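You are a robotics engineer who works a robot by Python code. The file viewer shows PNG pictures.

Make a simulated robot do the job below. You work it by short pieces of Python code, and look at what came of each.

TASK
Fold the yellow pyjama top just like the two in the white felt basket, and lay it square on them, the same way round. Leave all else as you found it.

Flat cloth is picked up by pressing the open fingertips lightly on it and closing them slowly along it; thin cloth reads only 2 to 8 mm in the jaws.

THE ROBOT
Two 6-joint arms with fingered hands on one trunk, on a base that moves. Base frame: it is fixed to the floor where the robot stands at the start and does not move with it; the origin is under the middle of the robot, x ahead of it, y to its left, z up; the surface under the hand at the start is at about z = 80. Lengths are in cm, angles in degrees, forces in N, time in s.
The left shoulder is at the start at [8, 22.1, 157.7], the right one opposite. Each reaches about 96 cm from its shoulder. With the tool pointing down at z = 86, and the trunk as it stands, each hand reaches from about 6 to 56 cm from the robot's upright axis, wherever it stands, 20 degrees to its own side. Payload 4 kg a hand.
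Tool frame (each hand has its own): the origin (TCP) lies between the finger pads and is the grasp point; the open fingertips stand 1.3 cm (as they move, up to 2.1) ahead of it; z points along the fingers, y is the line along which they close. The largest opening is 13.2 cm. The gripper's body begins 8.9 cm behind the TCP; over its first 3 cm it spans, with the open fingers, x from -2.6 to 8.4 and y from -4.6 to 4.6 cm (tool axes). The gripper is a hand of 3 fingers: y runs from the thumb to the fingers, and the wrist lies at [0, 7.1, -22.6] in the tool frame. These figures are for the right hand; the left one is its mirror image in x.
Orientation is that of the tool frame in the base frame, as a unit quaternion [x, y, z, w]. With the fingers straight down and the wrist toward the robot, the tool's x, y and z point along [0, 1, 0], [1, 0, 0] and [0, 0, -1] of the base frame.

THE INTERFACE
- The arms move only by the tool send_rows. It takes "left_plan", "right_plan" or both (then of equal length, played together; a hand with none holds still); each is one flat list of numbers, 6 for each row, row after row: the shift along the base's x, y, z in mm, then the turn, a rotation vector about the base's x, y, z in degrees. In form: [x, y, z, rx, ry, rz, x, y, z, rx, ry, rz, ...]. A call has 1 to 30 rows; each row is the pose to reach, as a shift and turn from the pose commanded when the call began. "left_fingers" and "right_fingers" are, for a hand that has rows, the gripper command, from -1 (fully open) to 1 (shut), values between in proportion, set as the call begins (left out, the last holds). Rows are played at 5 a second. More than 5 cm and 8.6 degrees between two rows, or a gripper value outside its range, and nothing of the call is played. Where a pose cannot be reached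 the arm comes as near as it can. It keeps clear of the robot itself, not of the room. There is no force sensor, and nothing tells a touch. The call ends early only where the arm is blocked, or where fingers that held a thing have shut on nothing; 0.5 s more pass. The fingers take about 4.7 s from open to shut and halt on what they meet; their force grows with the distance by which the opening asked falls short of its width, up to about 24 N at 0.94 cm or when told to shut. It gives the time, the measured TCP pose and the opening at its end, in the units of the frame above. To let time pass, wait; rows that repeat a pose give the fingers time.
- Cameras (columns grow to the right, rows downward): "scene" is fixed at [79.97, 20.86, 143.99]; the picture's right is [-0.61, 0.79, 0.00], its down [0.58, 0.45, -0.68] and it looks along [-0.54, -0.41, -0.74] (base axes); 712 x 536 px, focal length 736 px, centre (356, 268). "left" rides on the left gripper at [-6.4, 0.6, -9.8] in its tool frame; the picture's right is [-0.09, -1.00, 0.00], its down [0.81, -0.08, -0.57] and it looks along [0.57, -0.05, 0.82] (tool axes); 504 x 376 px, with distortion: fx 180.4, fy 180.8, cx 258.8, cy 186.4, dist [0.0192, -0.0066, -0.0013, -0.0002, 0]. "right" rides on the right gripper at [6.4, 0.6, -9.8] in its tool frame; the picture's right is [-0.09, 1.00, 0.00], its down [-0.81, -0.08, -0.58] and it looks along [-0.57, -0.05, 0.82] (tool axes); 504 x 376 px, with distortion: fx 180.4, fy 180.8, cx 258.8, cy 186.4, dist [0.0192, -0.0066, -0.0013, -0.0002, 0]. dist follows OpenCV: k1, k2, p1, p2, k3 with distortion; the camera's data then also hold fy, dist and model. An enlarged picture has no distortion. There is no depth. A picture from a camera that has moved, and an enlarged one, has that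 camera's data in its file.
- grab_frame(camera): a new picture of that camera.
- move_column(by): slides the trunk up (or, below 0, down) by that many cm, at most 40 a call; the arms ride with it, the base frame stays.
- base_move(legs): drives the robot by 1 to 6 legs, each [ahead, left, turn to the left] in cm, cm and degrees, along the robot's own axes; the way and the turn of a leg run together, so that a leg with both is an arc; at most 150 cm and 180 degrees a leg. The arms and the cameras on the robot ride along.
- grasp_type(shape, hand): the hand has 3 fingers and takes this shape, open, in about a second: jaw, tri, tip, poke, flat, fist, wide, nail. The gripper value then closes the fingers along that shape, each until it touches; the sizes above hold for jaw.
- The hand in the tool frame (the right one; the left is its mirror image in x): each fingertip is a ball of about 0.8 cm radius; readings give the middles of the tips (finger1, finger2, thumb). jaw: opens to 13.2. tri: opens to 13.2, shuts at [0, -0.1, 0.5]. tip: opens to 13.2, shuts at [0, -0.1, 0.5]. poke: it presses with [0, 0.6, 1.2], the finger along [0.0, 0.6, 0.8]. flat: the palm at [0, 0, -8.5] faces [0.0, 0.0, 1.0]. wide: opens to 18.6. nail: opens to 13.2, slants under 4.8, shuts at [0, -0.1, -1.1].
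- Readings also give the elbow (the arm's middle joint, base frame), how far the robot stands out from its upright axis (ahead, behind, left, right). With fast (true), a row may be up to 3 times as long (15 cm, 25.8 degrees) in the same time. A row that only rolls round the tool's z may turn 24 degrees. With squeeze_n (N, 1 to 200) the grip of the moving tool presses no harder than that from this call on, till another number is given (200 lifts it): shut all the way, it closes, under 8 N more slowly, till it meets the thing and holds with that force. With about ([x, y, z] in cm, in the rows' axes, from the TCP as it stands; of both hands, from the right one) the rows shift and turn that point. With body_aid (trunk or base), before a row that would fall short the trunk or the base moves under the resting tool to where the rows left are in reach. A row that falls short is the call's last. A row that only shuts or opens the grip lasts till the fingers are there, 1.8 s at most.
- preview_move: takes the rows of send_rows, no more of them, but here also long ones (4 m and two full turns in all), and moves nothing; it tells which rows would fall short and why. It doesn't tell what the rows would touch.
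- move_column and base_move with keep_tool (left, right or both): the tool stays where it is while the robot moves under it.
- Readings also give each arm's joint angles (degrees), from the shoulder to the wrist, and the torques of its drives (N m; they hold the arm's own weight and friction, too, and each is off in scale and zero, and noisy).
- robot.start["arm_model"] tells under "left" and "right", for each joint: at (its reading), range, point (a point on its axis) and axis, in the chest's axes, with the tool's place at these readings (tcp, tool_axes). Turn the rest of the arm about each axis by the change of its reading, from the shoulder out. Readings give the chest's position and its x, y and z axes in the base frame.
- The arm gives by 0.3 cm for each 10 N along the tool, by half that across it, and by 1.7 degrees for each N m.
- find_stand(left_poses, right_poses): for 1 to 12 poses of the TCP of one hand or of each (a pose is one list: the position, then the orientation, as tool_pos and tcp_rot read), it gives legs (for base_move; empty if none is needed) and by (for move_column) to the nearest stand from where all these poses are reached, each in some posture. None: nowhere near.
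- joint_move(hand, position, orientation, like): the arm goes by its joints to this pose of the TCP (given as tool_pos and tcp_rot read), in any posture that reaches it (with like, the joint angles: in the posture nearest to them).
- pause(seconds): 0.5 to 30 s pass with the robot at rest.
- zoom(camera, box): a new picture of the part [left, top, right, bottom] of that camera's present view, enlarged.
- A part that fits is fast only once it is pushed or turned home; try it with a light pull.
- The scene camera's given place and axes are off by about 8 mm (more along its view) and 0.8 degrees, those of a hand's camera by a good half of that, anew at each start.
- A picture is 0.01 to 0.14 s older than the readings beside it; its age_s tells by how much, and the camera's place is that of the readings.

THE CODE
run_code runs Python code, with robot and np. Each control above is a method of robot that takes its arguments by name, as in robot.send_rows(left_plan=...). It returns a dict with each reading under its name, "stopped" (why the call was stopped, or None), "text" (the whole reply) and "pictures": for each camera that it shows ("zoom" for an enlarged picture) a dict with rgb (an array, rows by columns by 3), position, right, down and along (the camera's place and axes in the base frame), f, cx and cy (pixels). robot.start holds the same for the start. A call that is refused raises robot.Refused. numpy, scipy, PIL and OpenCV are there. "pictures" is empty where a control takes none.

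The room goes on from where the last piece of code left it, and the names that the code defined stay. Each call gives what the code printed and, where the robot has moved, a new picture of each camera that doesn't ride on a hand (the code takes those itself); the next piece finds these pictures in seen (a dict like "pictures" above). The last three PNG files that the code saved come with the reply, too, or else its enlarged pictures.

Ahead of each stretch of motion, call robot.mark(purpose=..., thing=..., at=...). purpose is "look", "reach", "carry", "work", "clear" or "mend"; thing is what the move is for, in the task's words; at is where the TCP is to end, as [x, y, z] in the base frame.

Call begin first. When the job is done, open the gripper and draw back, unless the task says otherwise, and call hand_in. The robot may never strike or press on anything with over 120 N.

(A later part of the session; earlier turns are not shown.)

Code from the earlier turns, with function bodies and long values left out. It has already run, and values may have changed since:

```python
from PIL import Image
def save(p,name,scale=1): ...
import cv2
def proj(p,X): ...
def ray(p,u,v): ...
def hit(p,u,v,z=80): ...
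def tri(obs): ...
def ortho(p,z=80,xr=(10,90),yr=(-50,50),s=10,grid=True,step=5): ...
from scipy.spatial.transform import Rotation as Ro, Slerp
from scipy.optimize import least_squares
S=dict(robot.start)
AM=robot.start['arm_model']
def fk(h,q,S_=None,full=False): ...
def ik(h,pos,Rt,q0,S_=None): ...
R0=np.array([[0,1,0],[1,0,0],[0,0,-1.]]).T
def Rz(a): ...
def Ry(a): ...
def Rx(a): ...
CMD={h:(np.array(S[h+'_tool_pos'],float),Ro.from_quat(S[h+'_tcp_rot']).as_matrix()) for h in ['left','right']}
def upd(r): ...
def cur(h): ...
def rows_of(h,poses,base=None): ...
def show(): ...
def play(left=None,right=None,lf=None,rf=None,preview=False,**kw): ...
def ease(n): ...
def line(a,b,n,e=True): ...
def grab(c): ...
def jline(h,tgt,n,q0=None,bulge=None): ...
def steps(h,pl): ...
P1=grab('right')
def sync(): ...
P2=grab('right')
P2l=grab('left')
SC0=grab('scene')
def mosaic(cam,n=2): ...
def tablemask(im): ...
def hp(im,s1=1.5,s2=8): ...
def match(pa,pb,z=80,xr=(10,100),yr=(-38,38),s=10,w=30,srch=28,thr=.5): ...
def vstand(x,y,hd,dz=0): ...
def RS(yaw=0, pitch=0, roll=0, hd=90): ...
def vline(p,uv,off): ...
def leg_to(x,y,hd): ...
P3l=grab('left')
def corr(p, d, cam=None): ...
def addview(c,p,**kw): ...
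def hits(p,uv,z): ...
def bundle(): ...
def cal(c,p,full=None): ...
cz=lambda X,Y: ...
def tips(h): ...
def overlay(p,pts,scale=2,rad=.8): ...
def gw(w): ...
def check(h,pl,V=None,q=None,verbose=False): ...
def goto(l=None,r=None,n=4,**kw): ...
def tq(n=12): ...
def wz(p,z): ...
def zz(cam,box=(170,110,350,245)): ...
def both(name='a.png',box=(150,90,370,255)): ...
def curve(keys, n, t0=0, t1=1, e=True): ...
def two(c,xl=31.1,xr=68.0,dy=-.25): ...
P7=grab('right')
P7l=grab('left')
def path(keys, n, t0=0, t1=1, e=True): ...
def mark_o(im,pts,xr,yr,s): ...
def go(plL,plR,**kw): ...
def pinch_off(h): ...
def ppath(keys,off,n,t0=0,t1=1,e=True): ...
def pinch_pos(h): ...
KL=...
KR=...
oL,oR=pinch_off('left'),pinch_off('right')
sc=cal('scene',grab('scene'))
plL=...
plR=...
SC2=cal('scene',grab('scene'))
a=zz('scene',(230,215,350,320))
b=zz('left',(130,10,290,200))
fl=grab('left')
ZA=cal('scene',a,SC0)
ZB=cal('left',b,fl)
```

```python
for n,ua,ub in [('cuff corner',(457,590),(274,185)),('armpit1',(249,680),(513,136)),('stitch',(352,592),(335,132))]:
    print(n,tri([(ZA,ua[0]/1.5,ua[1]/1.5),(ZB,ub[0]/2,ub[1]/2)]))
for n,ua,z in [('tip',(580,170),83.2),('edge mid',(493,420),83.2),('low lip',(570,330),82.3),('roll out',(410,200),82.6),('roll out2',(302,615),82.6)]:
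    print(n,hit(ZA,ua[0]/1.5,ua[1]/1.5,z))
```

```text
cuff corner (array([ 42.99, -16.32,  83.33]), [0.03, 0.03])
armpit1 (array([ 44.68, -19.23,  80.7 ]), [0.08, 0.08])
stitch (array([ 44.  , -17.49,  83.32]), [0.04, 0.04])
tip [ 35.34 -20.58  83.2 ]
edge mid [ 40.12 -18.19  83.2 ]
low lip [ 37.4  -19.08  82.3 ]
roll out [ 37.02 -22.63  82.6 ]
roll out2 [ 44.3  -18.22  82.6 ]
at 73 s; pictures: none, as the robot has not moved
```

```python
def segd(a,b,c,d):
    t=np.linspace(0,1,9)[:,None];A=a+(b-a)*t;B=c+(d-c)*t
    return np.linalg.norm(A[:,None]-B[None],axis=2).min()
def caps(h,q,V):
    p,R,pts=fk(h,q,V,True);sg=1 if h=='right' else -1
    sh,el,wr=pts[1],pts[3],pts[5];palm=p+R@np.array([0,0,-11.5]);cam=p+R@np.array([6.5*sg,.6,-10.2])
    return {'up':(sh,el,6.5),'fore':(el,wr,5.5),'wr':(wr,wr,7),'hand':(wr,palm,4.8),'cam':(cam,cam,2.1)}
def clear(qL,qR,V):
    A=caps('left',qL,V);B=caps('right',qR,V)
    return min((segd(a[0],a[1],b[0],b[1])-a[2]-b[2],i,j) for i,a in A.items() for j,b in B.items())
def ikm(h,p,R,V,q0=None):
    best=None
    seeds=[q0] if q0 is not None else [np.array([0,0,0,80,s*40,-90,s*90.]) for s in(-1,0,1)]
    for s in seeds:
        q,e=ik(h,np.array(p,float),R,s,V)
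        if best is None or e<best[1]-1e-3:best=(q,e)
    return best
def RW(pitch=0,roll=0,yaw=0): return RS(0,pitch,roll,hd=yaw)
def margin(h,q):
    rg=np.array(AM[h]['range']);m=np.minimum(q-rg[:,0],rg[:,1]-q);m[2]=99;return m.min()
seq=[(68.5,81.3,1),(64,90,12),(50,98,25),(37,92,32),(32,84.5,35),(47.5,81.3,1)]
import time;t0=time.time()
for st in [(49,-45.5,90,-2),(49,-52,90,-2),(49,-52,90,-6),(40,-52,90,-4),(45,-52,70,-4),(42,-52,60,-4),(45,-56,75,-6),(58,-54,90,-6)]:
    V=vstand(*st);qL=qR=None;out=[]
    for x,z,pt in seq:
        qL,eL=ikm('left',(x,-11.3,z),RW(pt,-9),V,qL);qR,eR=ikm('right',(x,-25.5,z),RW(pt,9),V,qR)
        c=clear(qL,qR,V);out.append('e%.1f/%.1f m%d/%d c%.1f %s-%s'%(eL,eR,margin('left',qL),margin('right',qR),*c))
    print(st);print('   ',' | '.join(out))
print(time.time()-t0)
```

```text
(49, -45.5, 90, -2)
    e3.3/0.0 m10/29 c-0.1 cam-cam | e4.7/0.0 m0/23 c3.9 cam-cam | e15.0/0.0 m0/15 c8.7 up-wr | e14.6/0.0 m0/8 c10.5 up-wr | e10.5/0.0 m0/5 c9.7 cam-cam | e4.3/0.0 m0/34 c3.6 cam-cam
(49, -52, 90, -2)
    e5.2/0.0 m10/25 c0.4 cam-cam | e2.5/0.0 m0/10 c2.2 cam-cam | e12.1/3.9 m0/0 c5.9 up-wr | e11.7/6.1 m0/0 c5.0 fore-wr | e7.8/6.3 m0/0 c4.3 fore-wr | e2.0/0.0 m0/15 c1.9 cam-cam
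(49, -52, 90, -6)
    e3.3/0.0 m10/34 c-0.3 cam-cam | e4.1/0.0 m0/24 c3.6 cam-cam | e13.6/0.0 m0/23 c5.8 up-wr | e13.4/0.0 m0/17 c7.3 up-wr | e9.8/0.0 m0/13 c9.2 fore-wr | e4.0/0.0 m0/44 c3.6 cam-cam
(40, -52, 90, -4)
    e8.3/0.0 m10/17 c2.7 cam-hand | e0.4/0.0 m10/13 c0.2 cam-cam | e10.2/2.7 m0/0 c6.6 fore-wr | e11.7/5.7 m0/0 c5.7 fore-wr | e8.7/6.4 m0/0 c5.3 fore-wr | e0.2/0.0 m0/24 c0.5 cam-cam
(45, -52, 70, -4)
    e2.1/0.0 m10/33 c-0.2 cam-cam | e5.7/0.0 m0/35 c4.9 cam-cam | e16.1/0.0 m0/25 c8.2 up-wr | e15.8/0.0 m0/28 c10.0 up-wr | e11.7/0.0 m0/23 c11.0 cam-cam | e5.5/0.0 m0/52 c4.7 cam-cam
(42, -52, 60, -4)
    e1.4/0.0 m10/30 c-0.1 cam-cam | e6.6/0.0 m0/30 c5.5 cam-cam | e17.3/0.0 m0/24 c9.0 up-wr | e17.0/0.0 m0/25 c10.9 up-wr | e12.8/0.0 m0/20 c11.9 cam-cam | e6.4/0.0 m0/54 c5.3 cam-cam
(45, -56, 75, -6)
    e3.4/0.0 m10/31 c-0.2 cam-cam | e4.1/0.0 m0/31 c3.6 cam-cam | e14.0/0.0 m0/21 c6.2 up-wr | e14.1/0.0 m0/30 c7.7 up-wr | e10.5/0.0 m0/26 c9.8 fore-wr | e4.2/0.0 m0/53 c3.7 cam-cam
(58, -54, 90, -6)
    e0.4/0.0 m10/37 c0.1 cam-cam | e6.6/0.0 m0/30 c6.2 cam-cam | e14.4/0.0 m0/23 c4.6 up-wr | e12.3/0.0 m0/15 c6.5 up-wr | e8.2/0.6 m0/10 c7.2 up-fore | e5.4/12.9 m0/0 c-0.0 up-fore
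2.195828914642334
at 73 s; pictures: none, as the robot has not moved
```

```python
def RH(pol,tilt=0,lean=0,yaw=0): return Ry(-tilt)@Rx(lean)@Rz(yaw+(0 if pol>0 else 180))@R0
def ikb(h,p,R,V):
    # closed search over seeds, keeping the wrist-down branch
    best=None
    for s in (-1,1,0):
        q,e=ik(h,np.array(p,float),R,np.array([0,0,0,80,s*40,-85,s*100.]),V)
        if best is None or e<best[1]-1e-3:best=(q,e)
        if e<1e-3:break
    return best
def evalcfg(st,far,pL,pR,seq,lf=0,ln=0,verbose=False):
    V=vstand(*st);q={'left':None,'right':None};E=0;Mg=99;C=(99,);pol={'left':pL,'right':pR}
    for x,z,tl,ex in seq:
        for h in q:
            y=-11.3 if h==far else -25.5;R=RH(pol[h],tl,(lf if h==far else ln)+ex)
            q[h],e=ikb(h,(x,y,z),R,V) if q[h] is None else ik(h,np.array([x,y,z]),R,q[h],V)
            E=max(E,e);Mg=min(Mg,margin(h,q[h]))
            if verbose:print(h,x,z,q[h].round(),round(e,2))
        c=clear(q['left'],q['right'],V);C=min(C,c)
        if verbose:print('   ',c)
    return E,Mg,C
seq3=[(68.5,81.3,0,0),(64,90,8,5),(50,97,18,15),(37,92,25,12),(32,84.5,28,5)]
res=[];t0=time.time()
for far in ['left','right']:
  for pL,pR in [(-1,1),(-1,-1),(1,1),(1,-1)]:
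    for st in [(49,-45.5,90,-2),(49,-50,90,-6),(42,-50,90,-4),(58,-50,90,-4),(45,-50,70,-4),(45,-48,55,-4),(60,-50,110,-4),(68,-50,125,-6),(75,-50,135,-8)]:
        E,Mg,C=evalcfg(st,far,pL,pR,seq3);res.append((E,Mg,C,far,pL,pR,st))
for r_ in sorted(res,key=lambda r:r[0]-min(r[2][0],3))[:25]: print('e%.1f m%d c%.1f %s-%s'%(r_[0],r_[1],*r_[2]),r_[3:])
print(time.time()-t0)
```

```text
e0.1 m0 c0.5 cam-hand ('right', -1, 1, (45, -50, 70, -4))
e1.4 m0 c0.5 cam-hand ('right', -1, 1, (68, -50, 125, -6))
e0.0 m16 c-2.4 fore-wr ('left', -1, 1, (42, -50, 90, -4))
e3.2 m0 c0.4 cam-hand ('right', -1, 1, (75, -50, 135, -8))
e2.1 m0 c-1.5 cam-hand ('right', -1, 1, (45, -48, 55, -4))
e4.6 m0 c0.8 cam-hand ('right', -1, 1, (49, -45.5, 90, -2))
e4.3 m0 c0.5 wr-fore ('right', -1, 1, (49, -50, 90, -6))
e4.8 m0 c0.5 cam-hand ('right', -1, 1, (58, -50, 90, -4))
e5.4 m0 c0.8 cam-hand ('right', -1, 1, (60, -50, 110, -4))
e0.3 m9 c-4.7 wr-fore ('right', 1, 1, (75, -50, 135, -8))
e3.7 m0 c-2.1 wr-fore ('right', -1, 1, (42, -50, 90, -4))
e0.0 m13 c-6.0 fore-wr ('left', -1, 1, (49, -50, 90, -6))
e0.0 m4 c-6.2 wr-fore ('right', 1, 1, (68, -50, 125, -6))
e0.0 m7 c-6.2 fore-wr ('left', -1, 1, (49, -45.5, 90, -2))
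e0.0 m2 c-7.0 fore-wr ('left', -1, 1, (60, -50, 110, -4))
e0.0 m11 c-7.3 fore-wr ('left', -1, 1, (45, -50, 70, -4))
e0.8 m0 c-7.6 fore-wr ('left', -1, 1, (68, -50, 125, -6))
e0.0 m5 c-9.1 fore-wr ('left', -1, 1, (58, -50, 90, -4))
e1.2 m0 c-8.4 fore-wr ('left', 1, 1, (45, -48, 55, -4))
e0.8 m0 c-9.5 fore-wr ('left', 1, 1, (68, -50, 125, -6))
e3.4 m0 c-7.3 wr-fore ('right', -1, -1, (42, -50, 90, -4))
e0.0 m4 c-10.7 fore-wr ('left', 1, 1, (58, -50, 90, -4))
e1.5 m0 c-9.4 fore-wr ('left', 1, 1, (75, -50, 135, -8))
e8.2 m0 c-3.1 wr-fore ('right', -1, -1, (60, -50, 110, -4))
e0.6 m0 c-10.7 fore-wr ('left', -1, 1, (45, -48, 55, -4))
12.762084484100342
at 73 s; pictures: none, as the robot has not moved
```

```python
for st,far in [((49,-45.5,90,-2),'left'),((42,-50,90,-4),'left'),((49,-45.5,90,-2),'right'),((45,-50,70,-4),'right')]:
    print(st,far);evalcfg(st,far,-1,1,seq3,verbose=True)
```

```text
(49, -45.5, 90, -2) left
left 68.5 81.3 [-53.  14.   0.  53.  37. -40. 120.] 0.0
right 68.5 81.3 [ 21. -32.   0.  97.  37. -83.  58.] 0.0
    (np.float64(0.9319649547504212), 'hand', 'cam')
left 64 90 [-48.  -2.   0.  87.  36. -49. 122.] 0.0
right 64 90 [-18. -41.   0. 118.  32. -65.  95.] 0.0
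    (np.float64(0.7696969086057801), 'hand', 'cam')
left 50 97 [-26. -24.   0. 113.  54. -57.  95.] 0.0
right 50 97 [-74. -25.   0. 121.  -5. -71. 157.] 0.0
    (np.float64(0.5338644518004609), 'hand', 'cam')
left 37 92 [ 15. -22.   0. 101.  66. -90.  66.] 0.0
right 37 92 [-79.  -1.   0.  92.  -6. -74. 163.] 0.0
    (np.float64(-3.688638672087336), 'fore', 'wr')
left 32 84.5 [  26.  -10.    0.   77.   61. -100.   55.] 0.0
right 32 84.5 [-77.  13.   0.  62.  -1. -63. 165.] 0.0
    (np.float64(-6.209403709838669), 'fore', 'wr')
(42, -50, 90, -4) left
left 68.5 81.3 [-54.  34.   0.  25.  45. -33. 111.] 0.0
right 68.5 81.3 [ 35. -24.   0.  96.  32. -97.  52.] 0.0
    (np.float64(0.9319649547506939), 'hand', 'cam')
left 64 90 [-50.  10.   0.  75.  34. -49. 124.] 0.0
right 64 90 [ 15. -35.   0. 119.  32. -89.  71.] 0.0
    (np.float64(0.7696969085839993), 'hand', 'cam')
left 50 97 [-34. -13.   0. 108.  46. -54. 107.] 0.0
right 50 97 [-53. -32.   0. 129.   4. -71. 135.] 0.0
    (np.float64(0.5338551124738111), 'hand', 'cam')
left 37 92 [ -3. -17.   0. 101.  67. -75.  77.] 0.0
right 37 92 [-69.  -9.   0. 104.  -3. -77. 152.] 0.0
    (np.float64(0.642260212706264), 'hand', 'cam')
left 32 84.5 [  9.  -9.   0.  79.  68. -87.  65.] 0.0
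right 32 84.5 [-68.   3.   0.  78.   1. -69. 155.] 0.0
    (np.float64(-2.437310207319717), 'fore', 'wr')
(49, -45.5, 90, -2) right
left 68.5 81.3 [-71.   2.   0.  69.  21. -35. 147.] 0.0
right 68.5 81.3 [  10.  -13.    0.   85. -140.   82. -109.] 0.0
    (np.float64(0.9319512577892803), 'cam', 'hand')
left 64 90 [-70. -13.   0.  98.  18. -39. 149.] 0.0
right 64 90 [  -8.  -21.    0.  107. -148.   79.  -89.] 0.0
    (np.float64(0.769687835863917), 'cam', 'hand')
left 50 97 [-58. -41.   0. 122.  37. -27. 120.] 0.0
right 50 97 [ -40.  -14.    0.  113. -164.   75.  -59.] 2.19
    (np.float64(1.741379239010663), 'cam', 'hand')
left 37 92 [  38.  -41.    0.  110.   56. -105.   47.] 0.0
right 37 92 [ -52.    6.    0.   85. -164.   73.  -48.] 4.64
    (np.float64(3.047376728180393), 'cam', 'hand')
left 32 84.5 [  50.  -26.    0.   88.   45. -114.   38.] 0.0
right 32 84.5 [ -56.   24.    0.   46. -164.   58.  -44.] 3.56
    (np.float64(2.50163928040019), 'cam', 'hand')
(45, -50, 70, -4) right
left 68.5 81.3 [-55.  -0.   0.  76.  16. -37. 156.] 0.0
right 68.5 81.3 [-10.   5.   0.  69.  39. -85.  72.] 0.0
    (np.float64(0.5576638130467657), 'wr', 'fore')
left 64 90 [-55. -15.   0. 103.  12. -40. 158.] 0.0
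right 64 90 [-21.  -2.   0.  94.  32. -87.  89.] 0.0
    (np.float64(0.7696922785175948), 'cam', 'hand')
left 50 97 [-50. -44.   0. 126.  14. -23. 147.] 0.0
right 50 97 [-50.  -1.   0. 103.  14. -81. 113.] 0.0
    (np.float64(0.5354782077948768), 'cam', 'hand')
left 37 92 [-107.  -63.    0.  114.   84.   42.  110.] 0.13
right 37 92 [-65.  16.   0.  74.   4. -73. 128.] 0.0
    (np.float64(0.7707378420983604), 'cam', 'hand')
left 32 84.5 [-102.  -59.    0.   94.   53.   43.  146.] 0.0
right 32 84.5 [-68.  38.   0.  26.   7. -52. 132.] 0.0
    (np.float64(0.7696923231285089), 'cam', 'hand')
at 73 s; pictures: none, as the robot has not moved
```

```python
def green_pts(p,base,z):
    hsv=cv2.cvtColor(np.ascontiguousarray(p['rgb']),cv2.COLOR_RGB2HSV)
    m=(hsv[...,0]>40)&(hsv[...,0]<75)&(hsv[...,1]>70)&(hsv[...,2]>50)
    v,u=np.nonzero(m);X=hits(p,np.c_[u,v],z)
    return (X[:,:2]-base[:2])@Rz(base[2])[:2,:2]
import matplotlib;matplotlib.use('Agg');import matplotlib.pyplot as plt
fig,ax=plt.subplots(1,3,figsize=(15,5))
for a_,z in zip(ax,(10,20,30)):
    for c,p,b in [('left',P3l,(29.41,-77.63,90.5)),('left',P2l,(-24.44,-35.3,.2)),('left',P7l,(48.97,-45.55,90.1)),('right',P7,(48.97,-45.55,90.1))]:
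        X=green_pts(cal(c,p),np.array(b),z);a_.plot(X[:,0],X[:,1],'.',ms=2)
    a_.set_xlim(-45,45);a_.set_ylim(-45,45);a_.set_aspect(1);a_.grid();a_.set_title(z)
plt.savefig('a.png')
p2=cal('right',P2);print('far leg foot',hit(p2,577/2,306/2,0),hit(p2,583/2,306/2,0),'vanity',hit(p2,490/2,284/2,10),hit(p2,490/2,284/2,0),hit(p2,495/2,478/2,80),hit(p2,495/2,478/2,85))
print('table corner',hit(p2,598/2,490/2,80.3),hit(cal('scene',SC0),322,120,80.3))
print(tri([(p2,493/2,472/2),(cal('right',P1),300/2,530/2)]))
```

```text
Traceback (most recent call last):
  File "code45", line 7, in <module>
    import matplotlib;matplotlib.use('Agg');import matplotlib.pyplot as plt
    ^^^^^^^^^^^^^^^^^
ModuleNotFoundError: No module named 'matplotlib'
at 73 s; pictures: none, as the robot has not moved
```

```python
ims=[]
for z in (10,20,30):
    im=np.full((450,450,3),255,np.uint8)
    for g in range(-40,41,10):
        cv2.line(im,(225+5*g,0),(225+5*g,450),(200,200,200));cv2.line(im,(0,225+5*g),(450,225+5*g),(200,200,200))
    for k,(c,p,b) in enumerate([('left',P3l,(29.41,-77.63,90.5)),('left',P2l,(-24.44,-35.3,.2)),('left',P7l,(48.97,-45.55,90.1)),('right',P7,(48.97,-45.55,90.1))]):
        for X in green_pts(cal(c,p),np.array(b),z): cv2.circle(im,(int(225-5*X[1]),int(225-5*X[0])),1,[(255,0,0),(0,150,0),(0,0,255),(0,0,0)][k])
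    cv2.putText(im,str(z),(5,20),0,.6,(0,0,0));ims.append(im)
Image.fromarray(np.hstack(ims)).save('a.png')
p2=cal('right',P2);print('far leg foot',hit(p2,571/2,306/2,0),hit(p2,583/2,306/2,0),'vanity',hit(p2,490/2,284/2,10),hit(p2,490/2,284/2,0),hit(p2,495/2,478/2,80),hit(p2,495/2,478/2,85))
print('table corner',hit(p2,598/2,490/2,80.3),hit(cal('scene',SC0),322,120,80.3))
p1=cal('right',P1)
print('sink corner',tri([(p2,505/2,520/2),(p1,335/2,520/2)]),'door knob',tri([(p2,396/2,435/2),(p1,210/2,405/2)]))
```

```text
far leg foot [137.36 -33.5   -0.  ] [138.28 -28.17   0.  ] vanity [110.6 -65.   10. ] [119.18 -66.58   0.  ] [121.29 -65.77  80.  ] [106.98 -63.3   85.  ]
table corner [140.15 -35.35  80.3 ] [ 12.4 -35.4  80.3]
sink corner (array([122.97, -63.47,  92.42]), [1.16, 1.16]) door knob (array([108.2 , -91.3 ,  69.64]), [0.25, 0.25])
at 73 s; pictures: a.png
```

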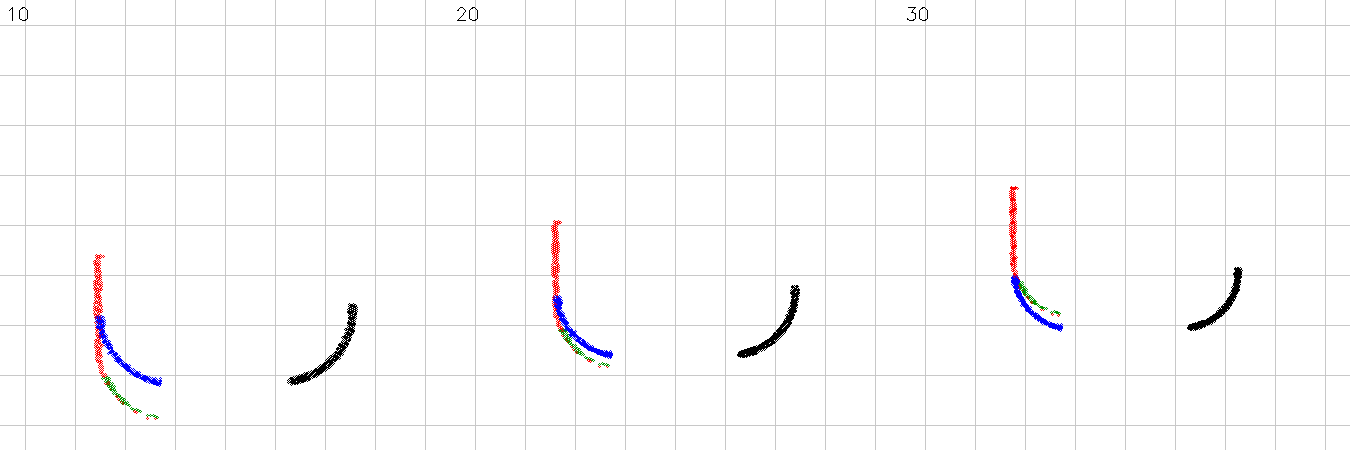

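```python
from scipy.optimize import minimize
def optpose(st,x,z,tilt0,qs,lim=(12,22,18),yf=-11.3,yn=-25.5,want=2.5,far='left',pol=(-1,1)):
    V=vstand(*st)
    def ev(v):
        qL,eL=ik('left',np.array([x,yf if far=='left' else yn,z]),RH(pol[0],tilt0+v[0],v[1],v[2]),qs[0],V)
        qR,eR=ik('right',np.array([x,yn if far=='left' else yf,z]),RH(pol[1],tilt0+v[3],v[4],v[5]),qs[1],V)
        return qL,qR,eL+eR,min(margin('left',qL),margin('right',qR)),clear(qL,qR,V)
    L=np.array(lim*2,float)
    def f(v):
        qL,qR,e,m,c=ev(v);return np.r_[v/L*.7,e*3,max(0,7-m)*.4,max(0,want-c[0])*1.5]
    r=least_squares(f,np.zeros(6)+.01,bounds=(-L*1.2,L*1.2),diff_step=None,x_scale=L,max_nfev=15,jac=lambda v:np.array([(f(v+np.eye(6)[i]*.3)-f0)/.3 for f0 in [f(v)] for i in range(6)]).T)
    return (r.x,)+ev(r.x)
qs=(np.array([26,-10,0,77,61,-100,55.]),np.array([-77,13,0,62,-1,-63,160.]))
for st in [(49,-45.5,90,-2),(49,-54,90,-4),(46,-52,90,-4),(46,-56,90,-6),(49,-52,105,-4),(52,-54,115,-6),(40,-60,90,-9)]:
    v,qL,qR,e,m,c=optpose(st,32,84.5,25,qs);print(st,v.round(),qL.round(),qR.round(),'e%.2f m%d c%.1f %s %s'%(e,m,*c))
    v,qL,qR,e,m,c=optpose(st,68.5,81.3,0,(np.array([-53,14,0,53,37,-40,120.]),np.array([21,-32,0,97,37,-83,58.])),lim=(1,4,15),want=2);print('      pinch',v.round(),qL.round(),qR.round(),'e%.2f m%d c%.1f %s %s'%(e,m,*c))
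```

```text
(49, -45.5, 90, -2) [ 12.  -4.  -0. -13. -15.   6.] [  27.   -1.    0.   63.   63. -109.   56.] [-64.   8.   0.  68.  31. -60. 142.] e0.00 m6 c1.1 hand cam
      pinch [ 0. -2.  0. -0.  2. -6.] [-52.  16.   0.  52.  39. -42. 119.] [ 23. -34.   0.  97.  39. -79.  59.] e0.00 m32 c1.8 hand cam
(49, -54, 90, -4) [  8.  -2.   4. -10.  -5.   3.] [  20.    5.    0.   61.   66. -100.   65.] [-59.  12.   0.  68.  20. -62. 142.] e0.00 m15 c1.3 hand cam
      pinch [ 0. -2.  0. -0.  2. -6.] [-44.  26.   0.  38.  43. -45. 109.] [ 13. -24.   0.  96.  41. -80.  72.] e0.00 m35 c1.8 hand cam
(46, -52, 90, -4) [  6.  -2.   0. -10.  -3.  -1.] [ 16.   1.   0.  68.  66. -99.  66.] [-61.   5.   0.  77.  14. -62. 149.] e0.00 m16 c1.6 fore wr
      pinch [ 0. -2.  0. -0.  2. -6.] [-48.  29.   0.  34.  43. -41. 111.] [ 24. -26.   0.  97.  39. -86.  64.] e0.00 m29 c1.8 hand cam
(46, -56, 90, -6) [ 5. -2.  1. -7. -2.  1.] [ 14.   5.   0.  67.  66. -97.  71.] [-57.   9.   0.  76.  15. -67. 144.] e0.00 m17 c1.0 fore wr
      pinch [ 0. -2.  0. -0.  2. -6.] [-45.  34.   0.  28.  45. -43. 108.] [ 20. -22.   0.  98.  39. -87.  70.] e0.00 m26 c1.8 hand cam
(49, -52, 105, -4) [  8.  -7.  -1. -10.  -5.   2.] [   1.   17.    0.   45.   65. -100.   62.] [-52.   2.   0.  81.  16. -62. 153.] e0.00 m14 c2.3 fore wr
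      pinch [ 0. -1. 10. -0.  2. -9.] [-59.  41.   0.  12.  53. -30. 102.] [ 49. -33.   0. 101.  37. -87.  56.] e0.02 m10 c1.8 hand cam
(52, -54, 115, -6) [ 6. -8. -4. -7. -3.  2.] [ -9.  39.   0.  12.  59. -96.  50.] [-45.   2.   0.  84.  12. -66. 157.] e0.01 m10 c2.5 hand cam
      pinch [  0.   1.  14.  -0.   3. -12.] [-63.  43.   0.  12.  50. -31. 103.] [ 62. -37.   0. 106.  37. -88.  57.] e0.04 m10 c1.8 hand cam
(40, -60, 90, -9) [ 1. -1.  0. -3.  0.  0.] [  3.   7.   0.  72.  66. -89.  80.] [-51.   5.   0.  85.  12. -77. 139.] e0.00 m26 c1.1 fore wr
      pinch [  1.   5.  18.  -0.   5. -18.] [-50.  46.   0.  12.  37. -19. 126.] [ 31. -17.   0. 100.  41. -90.  73.] e0.37 m10 c1.6 hand cam
at 73 s; pictures: none, as the robot has not moved
```

```python
th=np.array(S['left_fingertips'][2]);print(S['left_fingertips'])
p,R=CMD['left'];t0_=p+R@th
K=[[0,*t0_,10,16,0],[.22,38.2,-21.5,85.9,18,13,0],[.4,36.9,-16.9,84.6,25,10,0],[.5,37.0,-17.2,82.95,25,9,0],[.72,39.2,-21.1,82.85,25,9,0],[.88,40.9,-24.2,83.05,25,9,0],[1,42,-25.9,85.3,25,10,0]]
plL=ppath(K,th,22,e=False);check('left',plL)
robot.mark(purpose='mend',thing='yellow pyjama top',at=[float(x) for x in plL[-1][0]])
go(plL,None)
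SC3=cal('scene',grab('scene'));Image.fromarray(ortho(SC3,81.3,(20,78),(-34,4),18)).save('a.png')
save(zz('left',(60,0,440,285)),'b.png',2);save(zz('scene',(180,170,420,350)),'c.png',1.5)
```

```text
[[-1.21, 2.33, 0.47], [1.11, 2.28, 0.47], [-0.04, -2.39, 0.38]]
left max err 0.00 qmin [ -37.  -30.    0.   92.   20. -102.   36.] qmax [-13. -15.   0. 107.  28. -92.  55.] max dq 4.5
every row is in reach
left fingertips at the last pose, as now bent (base frame): [[41.1, -21.2, 86.1], [38.9, -22.2, 85.9], [42.0, -25.9, 85.3]]
left [ 40.92 -23.81  86.14] cmd [ 40.95 -23.85  86.05] roterr 0.4 w 3.01 q [-34.2, -26.3, 0.0, 104.1, 28.4, -91.4, 55.0] tq [-0.37, -0.7, 0.14, 5.71, 0.42, -0.29, 0.08]
right [ 67.8  -17.9   86.03] cmd [ 67.8  -17.98  86.  ] roterr 0.2 w 3.04 q [-9.4, -25.1, 0.0, 103.8, 3.9, -102.3, 9.6] tq [-0.32, -0.55, 0.2, 6.23, 0.15, -0.15, 0.01]
t 77.6 stopped None base [48.97, -45.55, 90.1] chest [49.05, -45.45, 155.67]
at 78 s; pictures: scene, a.png, b.png, c.png
```

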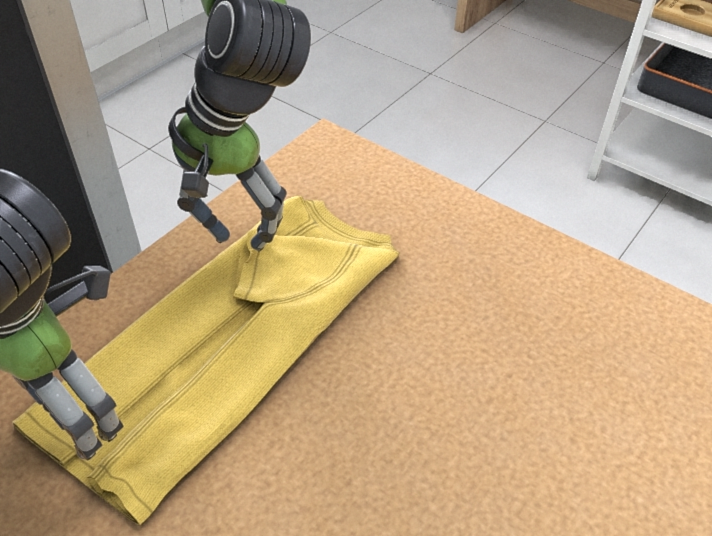

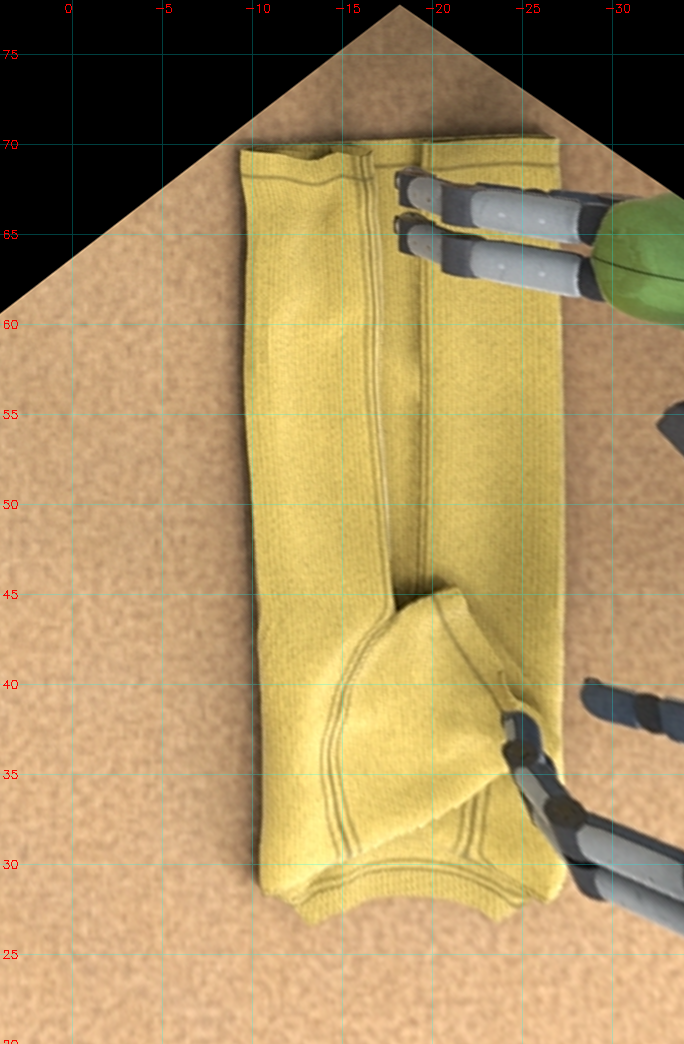

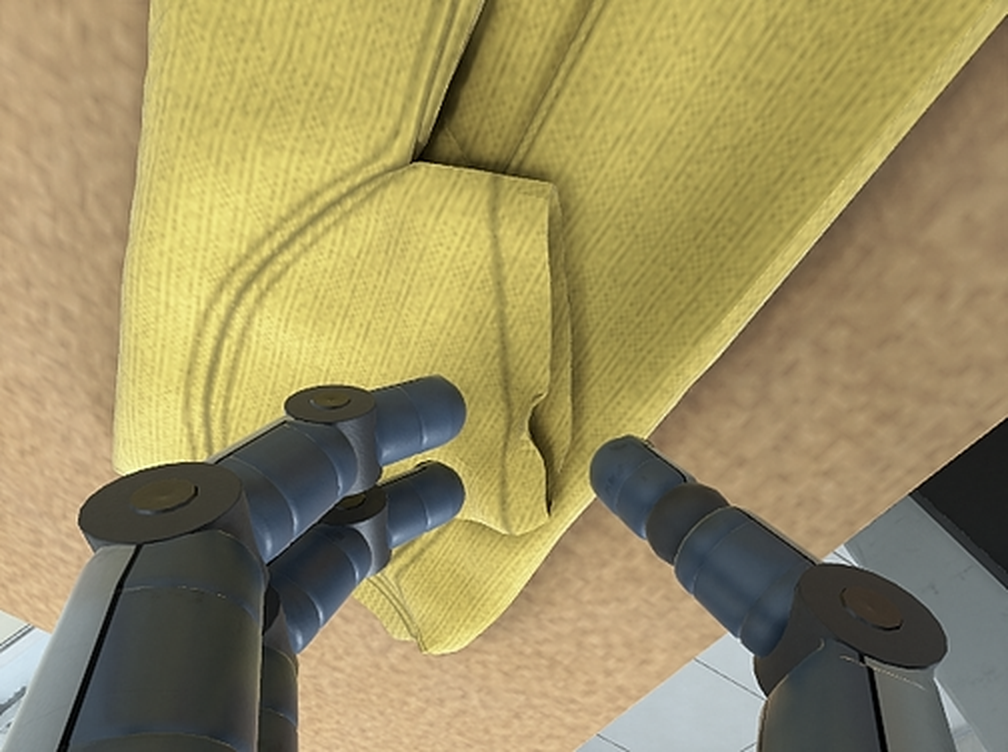

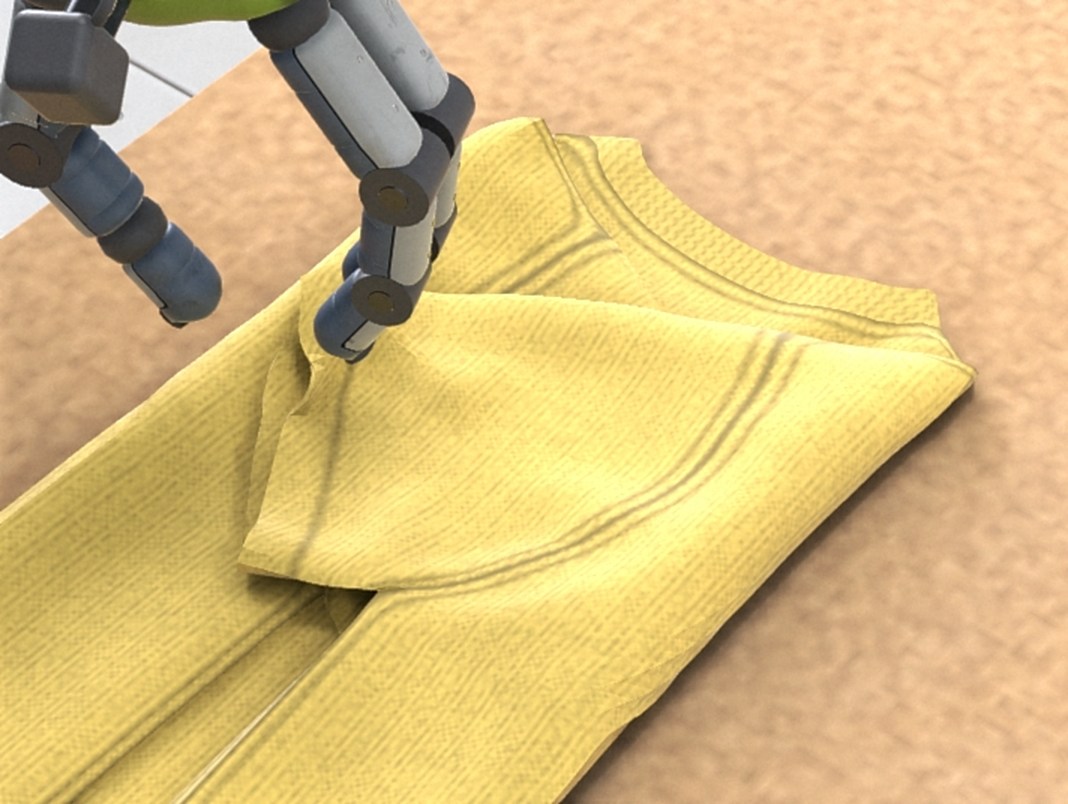

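```python
def hpath(keys,n,off=np.zeros(3),t0=0,t1=1,e=True):
    # keys: t,x,y,z, world yaw of the closing line, tilt (fingers to +x), lean (fingers to +y)
    out=[]
    for k in curve(keys,n,t0,t1,e):
        R=Ry(-k[4])@Rx(k[5])@Rz(k[3])@R0;out.append((np.array(k[:3])-R@off,R))
    return out
def check2(plL,plR,V=None,qL=None,qR=None,verbose=False):
    QL=check('left',plL,V,qL);QR=check('right',plR,V,qR)
    C=[clear(a,b,V or S) for a,b in zip(QL,QR)]
    print('clear',min(C),np.array([c[0] for c in C]).round(1))
    if verbose:
        for a,b,c,p in zip(QL,QR,C,plL):print(p[0],a.round(),b.round(),round(c[0],1),c[1:])
    return QL,QR
V=vstand(46.5,-51.5,90,-2)
YF,YN=-11.1,-25.2
FL=[[0,67.6,YF,81.1,180,0,-1],[.1,67.0,YF,85,180,4,-2],[.3,61.5,YF,93,180,12,0],[.5,50.5,YF,97,180,22,2],[.72,39,YF,94.3,180,30,0],[.9,32.8,YF,87.8,180,33,-3],[1,31,YF,84.2,180,33,-3]]
FR=[[0,67.6,YN,81.1,-6,0,2],[.1,67.0,YN,85,-6,3,6],[.3,61.5,YN,93,-5,9,12],[.5,50.5,YN,97,-3,15,13],[.72,39,YN,94.3,0,17,7],[.9,32.8,YN,87.8,0,17,2],[1,31,YN,84.2,0,17,0]]
plL=hpath(FL,25,np.array([0,0,.3]));plR=hpath(FR,25,np.array([0,-1.2,.3]))
QL,QR=check2(plL,plR,V,np.array([-48,29,0,34,43,-41,111.]),np.array([24,-26,0,97,39,-86,64.]),True)
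```

```text
left max err 0.00 qmin [ -47.   -9.    0.   37.   43. -101.   60.] qmax [ 19.  26.   0. 100.  70. -40. 116.] max dq 7.0
right max err 0.00 qmin [-63. -39.   0.  73.   5. -83.  62.] qmax [ 23.   6.   0. 126.  39. -59. 150.] max dq 13.8
clear (np.float64(1.48566579321254), 'fore', 'wr') [2.2 2.4 2.7 3.  3.2 3.4 3.5 3.6 3.6 3.6 3.5 3.5 3.6 3.5 3.3 3.2 3.1 3.1 3.1 2.4 1.9 1.6 1.5 1.5 1.6]
[ 67.55 -11.09  82.26] [-47.  26.   0.  37.  45. -40. 109.] [ 23. -26.   0.  96.  39. -83.  62.] 2.2 ('hand', 'cam')
[ 67.41 -11.09  83.3 ] [-47.  23.   0.  43.  44. -43. 111.] [ 23. -28.   0.  99.  39. -82.  63.] 2.4 ('hand', 'cam')
[ 67.16 -11.09  84.51] [-46.  21.   0.  49.  43. -46. 112.] [ 21. -30.   0. 102.  39. -81.  64.] 2.7 ('hand', 'cam')
[ 66.82 -11.09  85.88] [-45.  18.   0.  55.  43. -48. 114.] [ 19. -31.   0. 105.  38. -80.  65.] 3.0 ('hand', 'cam')
[ 66.15 -11.09  87.5 ] [-44.  16.   0.  61.  43. -51. 115.] [ 16. -33.   0. 109.  38. -78.  68.] 3.2 ('hand', 'cam')
[ 65.11 -11.09  89.29] [-43.  12.   0.  69.  43. -54. 116.] [ 10. -36.   0. 114.  37. -76.  72.] 3.4 ('hand', 'cam')
[ 63.75 -11.1   91.11] [-41.   9.   0.  75.  44. -56. 116.] [  3. -38.   0. 118.  36. -72.  79.] 3.5 ('hand', 'cam')
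[ 62.14 -11.1   92.74] [-39.   6.   0.  81.  45. -59. 115.] [ -7. -39.   0. 121.  33. -68.  88.] 3.6 ('hand', 'cam')
[ 60.28 -11.1   94.05] [-37.   3.   0.  86.  47. -61. 113.] [-17. -39.   0. 123.  28. -64.  99.] 3.6 ('hand', 'cam')
[ 57.75 -11.1   95.36] [-33.  -0.   0.  92.  50. -64. 110.] [-29. -37.   0. 125.  21. -63. 113.] 3.6 ('hand', 'cam')
[ 54.8  -11.11  96.49] [-28.  -4.   0.  96.  54. -67. 107.] [-41. -34.   0. 126.  13. -64. 125.] 3.5 ('hand', 'cam')
[ 51.79 -11.11  97.18] [-22.  -6.   0.  99.  58. -71. 102.] [-49. -30.   0. 125.   8. -67. 134.] 3.5 ('hand', 'cam')
[ 49.02 -11.11  97.23] [-16.  -8.   0. 100.  61. -75.  98.] [-54. -26.   0. 123.   5. -69. 139.] 3.6 ('hand', 'cam')
[ 46.23 -11.11  96.86] [-11.  -9.   0.  99.  65. -79.  93.] [-57. -21.   0. 119.   5. -72. 143.] 3.5 ('hand', 'cam')
[ 43.51 -11.11  96.23] [ -5.  -9.   0.  97.  67. -84.  89.] [-59. -17.   0. 115.   5. -73. 145.] 3.3 ('hand', 'cam')
[ 41.02 -11.1   95.43] [  1.  -9.   0.  95.  69. -89.  86.] [-61. -13.   0. 111.   6. -74. 146.] 3.2 ('hand', 'cam')
[ 38.88 -11.1   94.58] [  5.  -8.   0.  92.  70. -93.  82.] [-61.  -9.   0. 106.   6. -74. 148.] 3.1 ('hand', 'cam')
[ 37.05 -11.1   93.4 ] [  9.  -6.   0.  88.  70. -96.  79.] [-62.  -6.   0. 102.   7. -73. 149.] 3.1 ('hand', 'cam')
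[ 35.42 -11.09  91.8 ] [ 12.  -4.   0.  82.  69. -99.  76.] [-63.  -4.   0.  96.   8. -71. 149.] 3.1 ('fore', 'wr')
[ 34.05 -11.09  90.12] [  14.   -2.    0.   77.   69. -100.   72.] [-63.  -1.   0.  91.   9. -68. 150.] 2.4 ('fore', 'wr')
[ 32.98 -11.08  88.59] [  16.   -0.    0.   72.   68. -101.   69.] [-63.   1.   0.  86.   9. -66. 150.] 1.9 ('fore', 'wr')
[ 32.19 -11.08  87.33] [  17.    1.    0.   68.   67. -101.   66.] [-63.   3.   0.  82.  10. -64. 150.] 1.6 ('fore', 'wr')
[ 31.58 -11.08  86.22] [  18.    2.    0.   64.   66. -101.   64.] [-63.   4.   0.  78.  11. -62. 150.] 1.5 ('fore', 'wr')
[ 31.14 -11.08  85.25] [  19.    4.    0.   61.   65. -101.   61.] [-63.   5.   0.  75.  11. -60. 149.] 1.5 ('fore', 'wr')
[ 30.84 -11.08  84.45] [  19.    5.    0.   58.   65. -100.   60.] [-63.   6.   0.  73.  12. -59. 149.] 1.6 ('fore', 'wr')
at 78 s; pictures: none, as the robot has not moved
```

```python
robot.mark(purpose='reach',thing='yellow pyjama top',at=[68.9,YN,81.5])
r=robot.base_move(legs=[leg_to(46.5,-51.5,S['robot x, y, heading'][2])]);upd(r);sync();show()
def key_of(h):
    p,R=CMD[h];e=Ro.from_matrix(R@R0.T).as_euler('YXZ',degrees=True);return [*p,e[2],-e[0],e[1]]
kL=key_of('left');kR=key_of('right');print(kL,kR)
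plL=hpath([[0,*kL],[.45,52,-17,89.5,150,0,8],[.85,67,-11.5,85.5,177,0,0],[1,68.7,YF,83.8,180,0,-1]],18)
plR=hpath([[0,*kR],[.45,68,-25,87.5,42,2,12],[.85,68.9,YN,85,0,1,4],[1,68.9,YN,83.8,-6,1,2]],18)
print(steps('left',plL),steps('right',plR))
QL,QR=check2(plL,plR)
r=play(left=plL,right=plR,preview=True)
```

```text
left [ 38.6  -29.59  86.08] cmd [ 38.6  -29.59  86.08] roterr 0.0 w 3.01 q [-34.2, -26.3, 0.0, 104.1, 28.5, -91.4, 55.1] tq [0.07, -0.24, 0.07, 5.34, 0.34, -0.3, 0.07]
right [ 65.45 -23.67  85.97] cmd [ 65.45 -23.67  85.97] roterr 0.0 w 3.04 q [-9.4, -25.1, 0.0, 103.8, 3.9, -102.3, 9.6] tq [0.31, -0.25, 0.18, 5.6, 0.22, -0.25, -0.04]
t 79.5 stopped None base [46.5, -51.14, 90.5] chest [46.74, -51.11, 155.67]
[np.float64(38.6), np.float64(-29.59), np.float64(86.08), np.float64(115.2687879828393), np.float64(0.15658566428215046), np.float64(9.795991996327356)] [np.float64(65.45), np.float64(-23.67), np.float64(85.97), np.float64(89.88192331336235), np.float64(0.016578432377985407), np.float64(15.98461143681196)]
(np.float64(3.3289784587794964), np.float64(5.6823441526920275)) (np.float64(0.5458211051410309), np.float64(8.441786854633266))
left max err 0.00 qmin [-49. -24.   0.  40.  29. -92.  57.] qmax [-33.  26.   0. 104.  41. -42. 115.] max dq 7.7
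right max err 0.00 qmin [  -8.  -28.    0.   99.    5. -103.   11.] qmax [ 22. -25.   0. 107.  38. -85.  65.] max dq 5.0
clear (np.float64(1.4293426748483573), 'hand', 'cam') [10.2  9.6  9.2  8.8  8.7  8.1  7.   5.9  4.6  3.3  2.3  1.6  1.4  1.5  1.5  1.5  1.6  1.5]
right hand would fall short: row 11, 12, 13, 14, 15, 16, 17, 18 (row 11: the arm would meet the robot's body; short by 0.4 cm and 7.0 degrees; no clear posture reaches the last pose from here; it does with the base 0.0 cm ahead and 10.0 to the left; it does with the tool turned by [2.0, 15.0, 1.0] degrees about the base axes; with body_aid the robot looks for a place from which the rows are in reach)
left fingertips at the last pose, as now bent (base frame): [[66.4, -10.1, 83.3], [66.4, -12.5, 83.3], [71.1, -11.3, 83.4]]
right fingertips at the last pose, as now bent (base frame): [[71.3, -24.4, 83.5], [71.0, -26.8, 83.4], [66.5, -25.1, 83.4]]
at 80 s; pictures: scene
```

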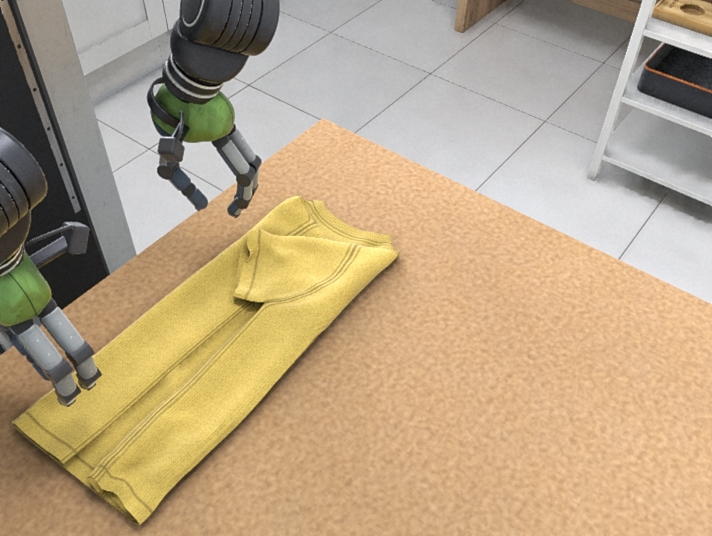

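```python
def vprev(st,plL,plR,show_=True):
    bx,by,bh=S['robot x, y, heading'];dz0=S['chest position'][2]-157.65
    Rr=Rz(bh-st[2])
    def T(pl): return None if pl is None else [(Rr@(p-np.array([st[0],st[1],st[3]]))+np.array([bx,by,dz0]),Rr@R) for p,R in pl]
    a={}
    if plL is not None:a['left_plan']=rows_of('left',T(plL))
    if plR is not None:a['right_plan']=rows_of('right',T(plR))
    try:t=robot.preview_move(**a)['text']
    except robot.Refused as e:t='REFUSED '+str(e)
    t=' | '.join(l.split('; the last')[0].split('; no clear')[0].split('; another')[0].split('; with body')[0] for l in t.split('\n') if 'fingertips' not in l)
    if show_:print(st,t)
    return t
cs=(*S['robot x, y, heading'],-2)
vprev(cs,None,plR)
def elb(h,q):
    return fk(h,q,vstand(0,0,0,0),True)[2][3]
for i in (8,9,10,11): print(i+1,QR[i].round(),elb('right',QR[i]))
apL=[plL[i] for i in (5,11,17)];apR=[plR[i] for i in (5,11,17)]
fL=hpath(FL,16,np.array([0,0,.3]));fR=hpath(FR,16,np.array([0,-1.2,.3]))
dL=[(np.array([68.7,YF,81.3]),plL[-1][1])];dR=[(np.array([68.9,YN,81.3]),plR[-1][1])]
for st in [(46.5,-56,90,-6),(49,-54,90,-4),(49,-57,90,-6),(52,-55,90,-4),(52,-52,90,-2),(49,-45.5,90,-2),(46,-54,80,-4),(44,-59,90,-9)]:
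    vprev(st,apL+dL+fL,apR+dR+fR)
```

```text
(46.5, -51.14, 90.5, -2) right hand would fall short: row 11, 12, 13, 14, 15, 16, 17, 18 (row 11: the arm would meet the robot's body; short by 0.4 cm and 7.0 degrees
9 [  13.  -28.    0.  107.   25. -100.   37.] [ -5.63 -18.78 122.75]
10 [ 16. -28.   0. 106.  29. -98.  42.] [ -5.47 -18.11 122.75]
11 [ 19. -28.   0. 105.  31. -96.  47.] [ -5.24 -17.55 122.73]
12 [ 20. -28.   0. 104.  34. -93.  52.] [ -5.   -17.15 122.69]
(46.5, -56, 90, -6) every row is in reach
(49, -54, 90, -4) every row is in reach
(49, -57, 90, -6) every row is in reach
(52, -55, 90, -4) every row is in reach
(52, -52, 90, -2) every row is in reach
(49, -45.5, 90, -2) right hand would fall short: row 2, 3, 4, 5, 6, 7 (row 2: the arm would meet the robot's body; short by 0.2 cm and 6.0 degrees
(46, -54, 80, -4) every row is in reach
(44, -59, 90, -9) right hand would fall short: row 1, 2 (row 1: joint 5 at its end (1 is at the shoulder); short by 1.9 cm and 5.0 degrees
at 80 s; pictures: scene
```

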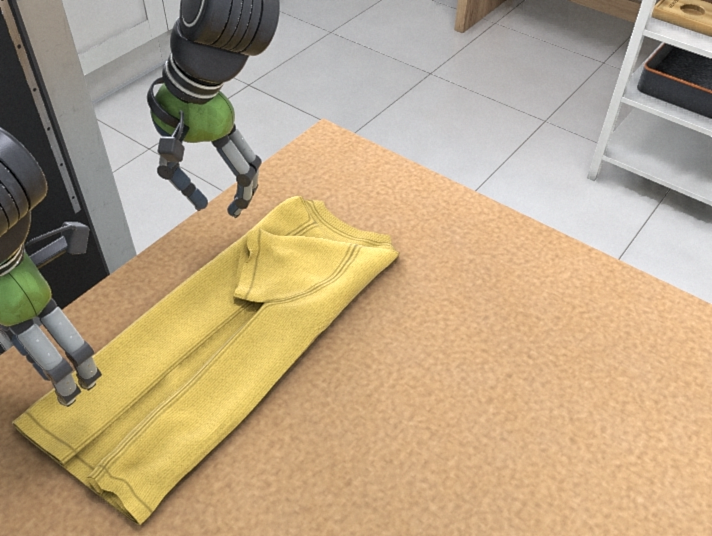

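```python
for st in [(47,-55,90.5,-2),(47.5,-54.5,90.5,-2),(46.5,-55,88,-2),(46.5,-55,85,-2)]:
    vprev(st,apL+dL+fL,apR+dR+fR)
    QL,QR=check2(apL+dL+fL,apR+dR+fR,vstand(*st),np.array(S['left_joint angles']),np.array(S['right_joint angles']))
    print(np.array([elb('right',q)[:2] for q in QR[:10]]).T)
```

```text
(47, -55, 90.5, -2) left hand would fall short: row 4 (row 4: the arm is stretched; short by 1.3 cm and 0.0 degrees
left max err 0.91 qmin [ -46.   -8.    0.   12.   35. -100.   58.] qmax [ 18.  39.   0.  95.  70. -33. 112.] max dq 35.8
right max err 0.00 qmin [ -59.  -33.    0.   69.    7. -104.   27.] qmax [ 19.   9.   0. 123.  40. -59. 146.] max dq 28.7
clear (np.float64(1.1156278490517502), 'hand', 'cam') [8.1 1.6 1.5 1.1 2.3 2.7 3.1 3.4 3.6 3.6 3.5 3.5 3.5 3.2 3.1 3.1 2.5 2.1 2.  2.2]
[[ -2.67  -2.8   -2.1   -1.15  -2.41  -4.04  -5.94  -8.07  -9.3   -8.24]
 [-21.31 -18.64 -18.59 -18.91 -18.49 -18.39 -18.74 -20.31 -23.52 -27.53]]
(47.5, -54.5, 90.5, -2) left hand would fall short: row 4 (row 4: the arm is stretched; short by 0.6 cm and 0.0 degrees
left max err 0.50 qmin [ -46.   -9.    0.   12.   35. -101.   58.] qmax [ 19.  39.   0.  95.  69. -33. 112.] max dq 32.4
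right max err 0.00 qmin [ -60.  -34.    0.   68.    6. -103.   28.] qmax [ 18.  10.   0. 123.  40. -58. 147.] max dq 28.1
clear (np.float64(1.2902668169073856), 'hand', 'cam') [8.1 1.6 1.5 1.3 2.3 2.7 3.1 3.4 3.6 3.6 3.5 3.5 3.5 3.2 3.1 3.1 2.2 1.7 1.7 1.9]
[[ -3.17  -3.39  -2.68  -1.72  -2.99  -4.62  -6.51  -8.59  -9.63  -8.28]
 [-21.52 -18.66 -18.58 -18.89 -18.5  -18.47 -18.94 -20.72 -24.17 -28.26]]
(46.5, -55, 88, -2) left hand would fall short: row 4 (row 4: the arm is stretched; short by 0.8 cm and 0.0 degrees
left max err 0.58 qmin [ -44.   -9.    0.   12.   35. -100.   59.] qmax [ 20.  39.   0.  96.  70. -32. 113.] max dq 33.1
right max err 0.00 qmin [ -61.  -32.    0.   68.    8. -104.   27.] qmax [ 16.  10.   0. 123.  40. -59. 144.] max dq 29.3
clear (np.float64(1.262123902880305), 'hand', 'cam') [8.1 1.6 1.5 1.3 2.3 2.7 3.1 3.4 3.6 3.6 3.5 3.5 3.5 3.2 3.1 3.1 2.4 2.  1.9 2. ]
[[ -1.79  -2.1   -1.43  -0.47  -1.76  -3.37  -5.23  -7.26  -8.39  -7.37]
 [-21.76 -19.41 -19.35 -19.62 -19.27 -19.21 -19.56 -21.03 -23.93 -27.54]]
(46.5, -55, 85, -2) every row is in reach
left max err 0.00 qmin [ -42.  -11.    0.   18.   35. -101.   59.] qmax [ 25.  35.   0.  98.  69. -34. 114.] max dq 31.7
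right max err 0.00 qmin [ -62.  -30.    0.   66.    8. -104.   28.] qmax [ 11.  12.   0. 121.  40. -58. 143.] max dq 29.8
clear (np.float64(1.4251438186467897), 'fore', 'wr') [8.1 1.6 1.5 1.5 2.3 2.7 3.1 3.4 3.6 3.6 3.5 3.5 3.5 3.2 3.1 3.1 2.  1.5 1.4 1.6]
[[ -0.7   -1.34  -0.71   0.26  -1.06  -2.65  -4.43  -6.27  -7.14  -5.98]
 [-22.42 -20.42 -20.33 -20.52 -20.28 -20.33 -20.77 -22.21 -24.83 -27.89]]
at 80 s; pictures: scene
```

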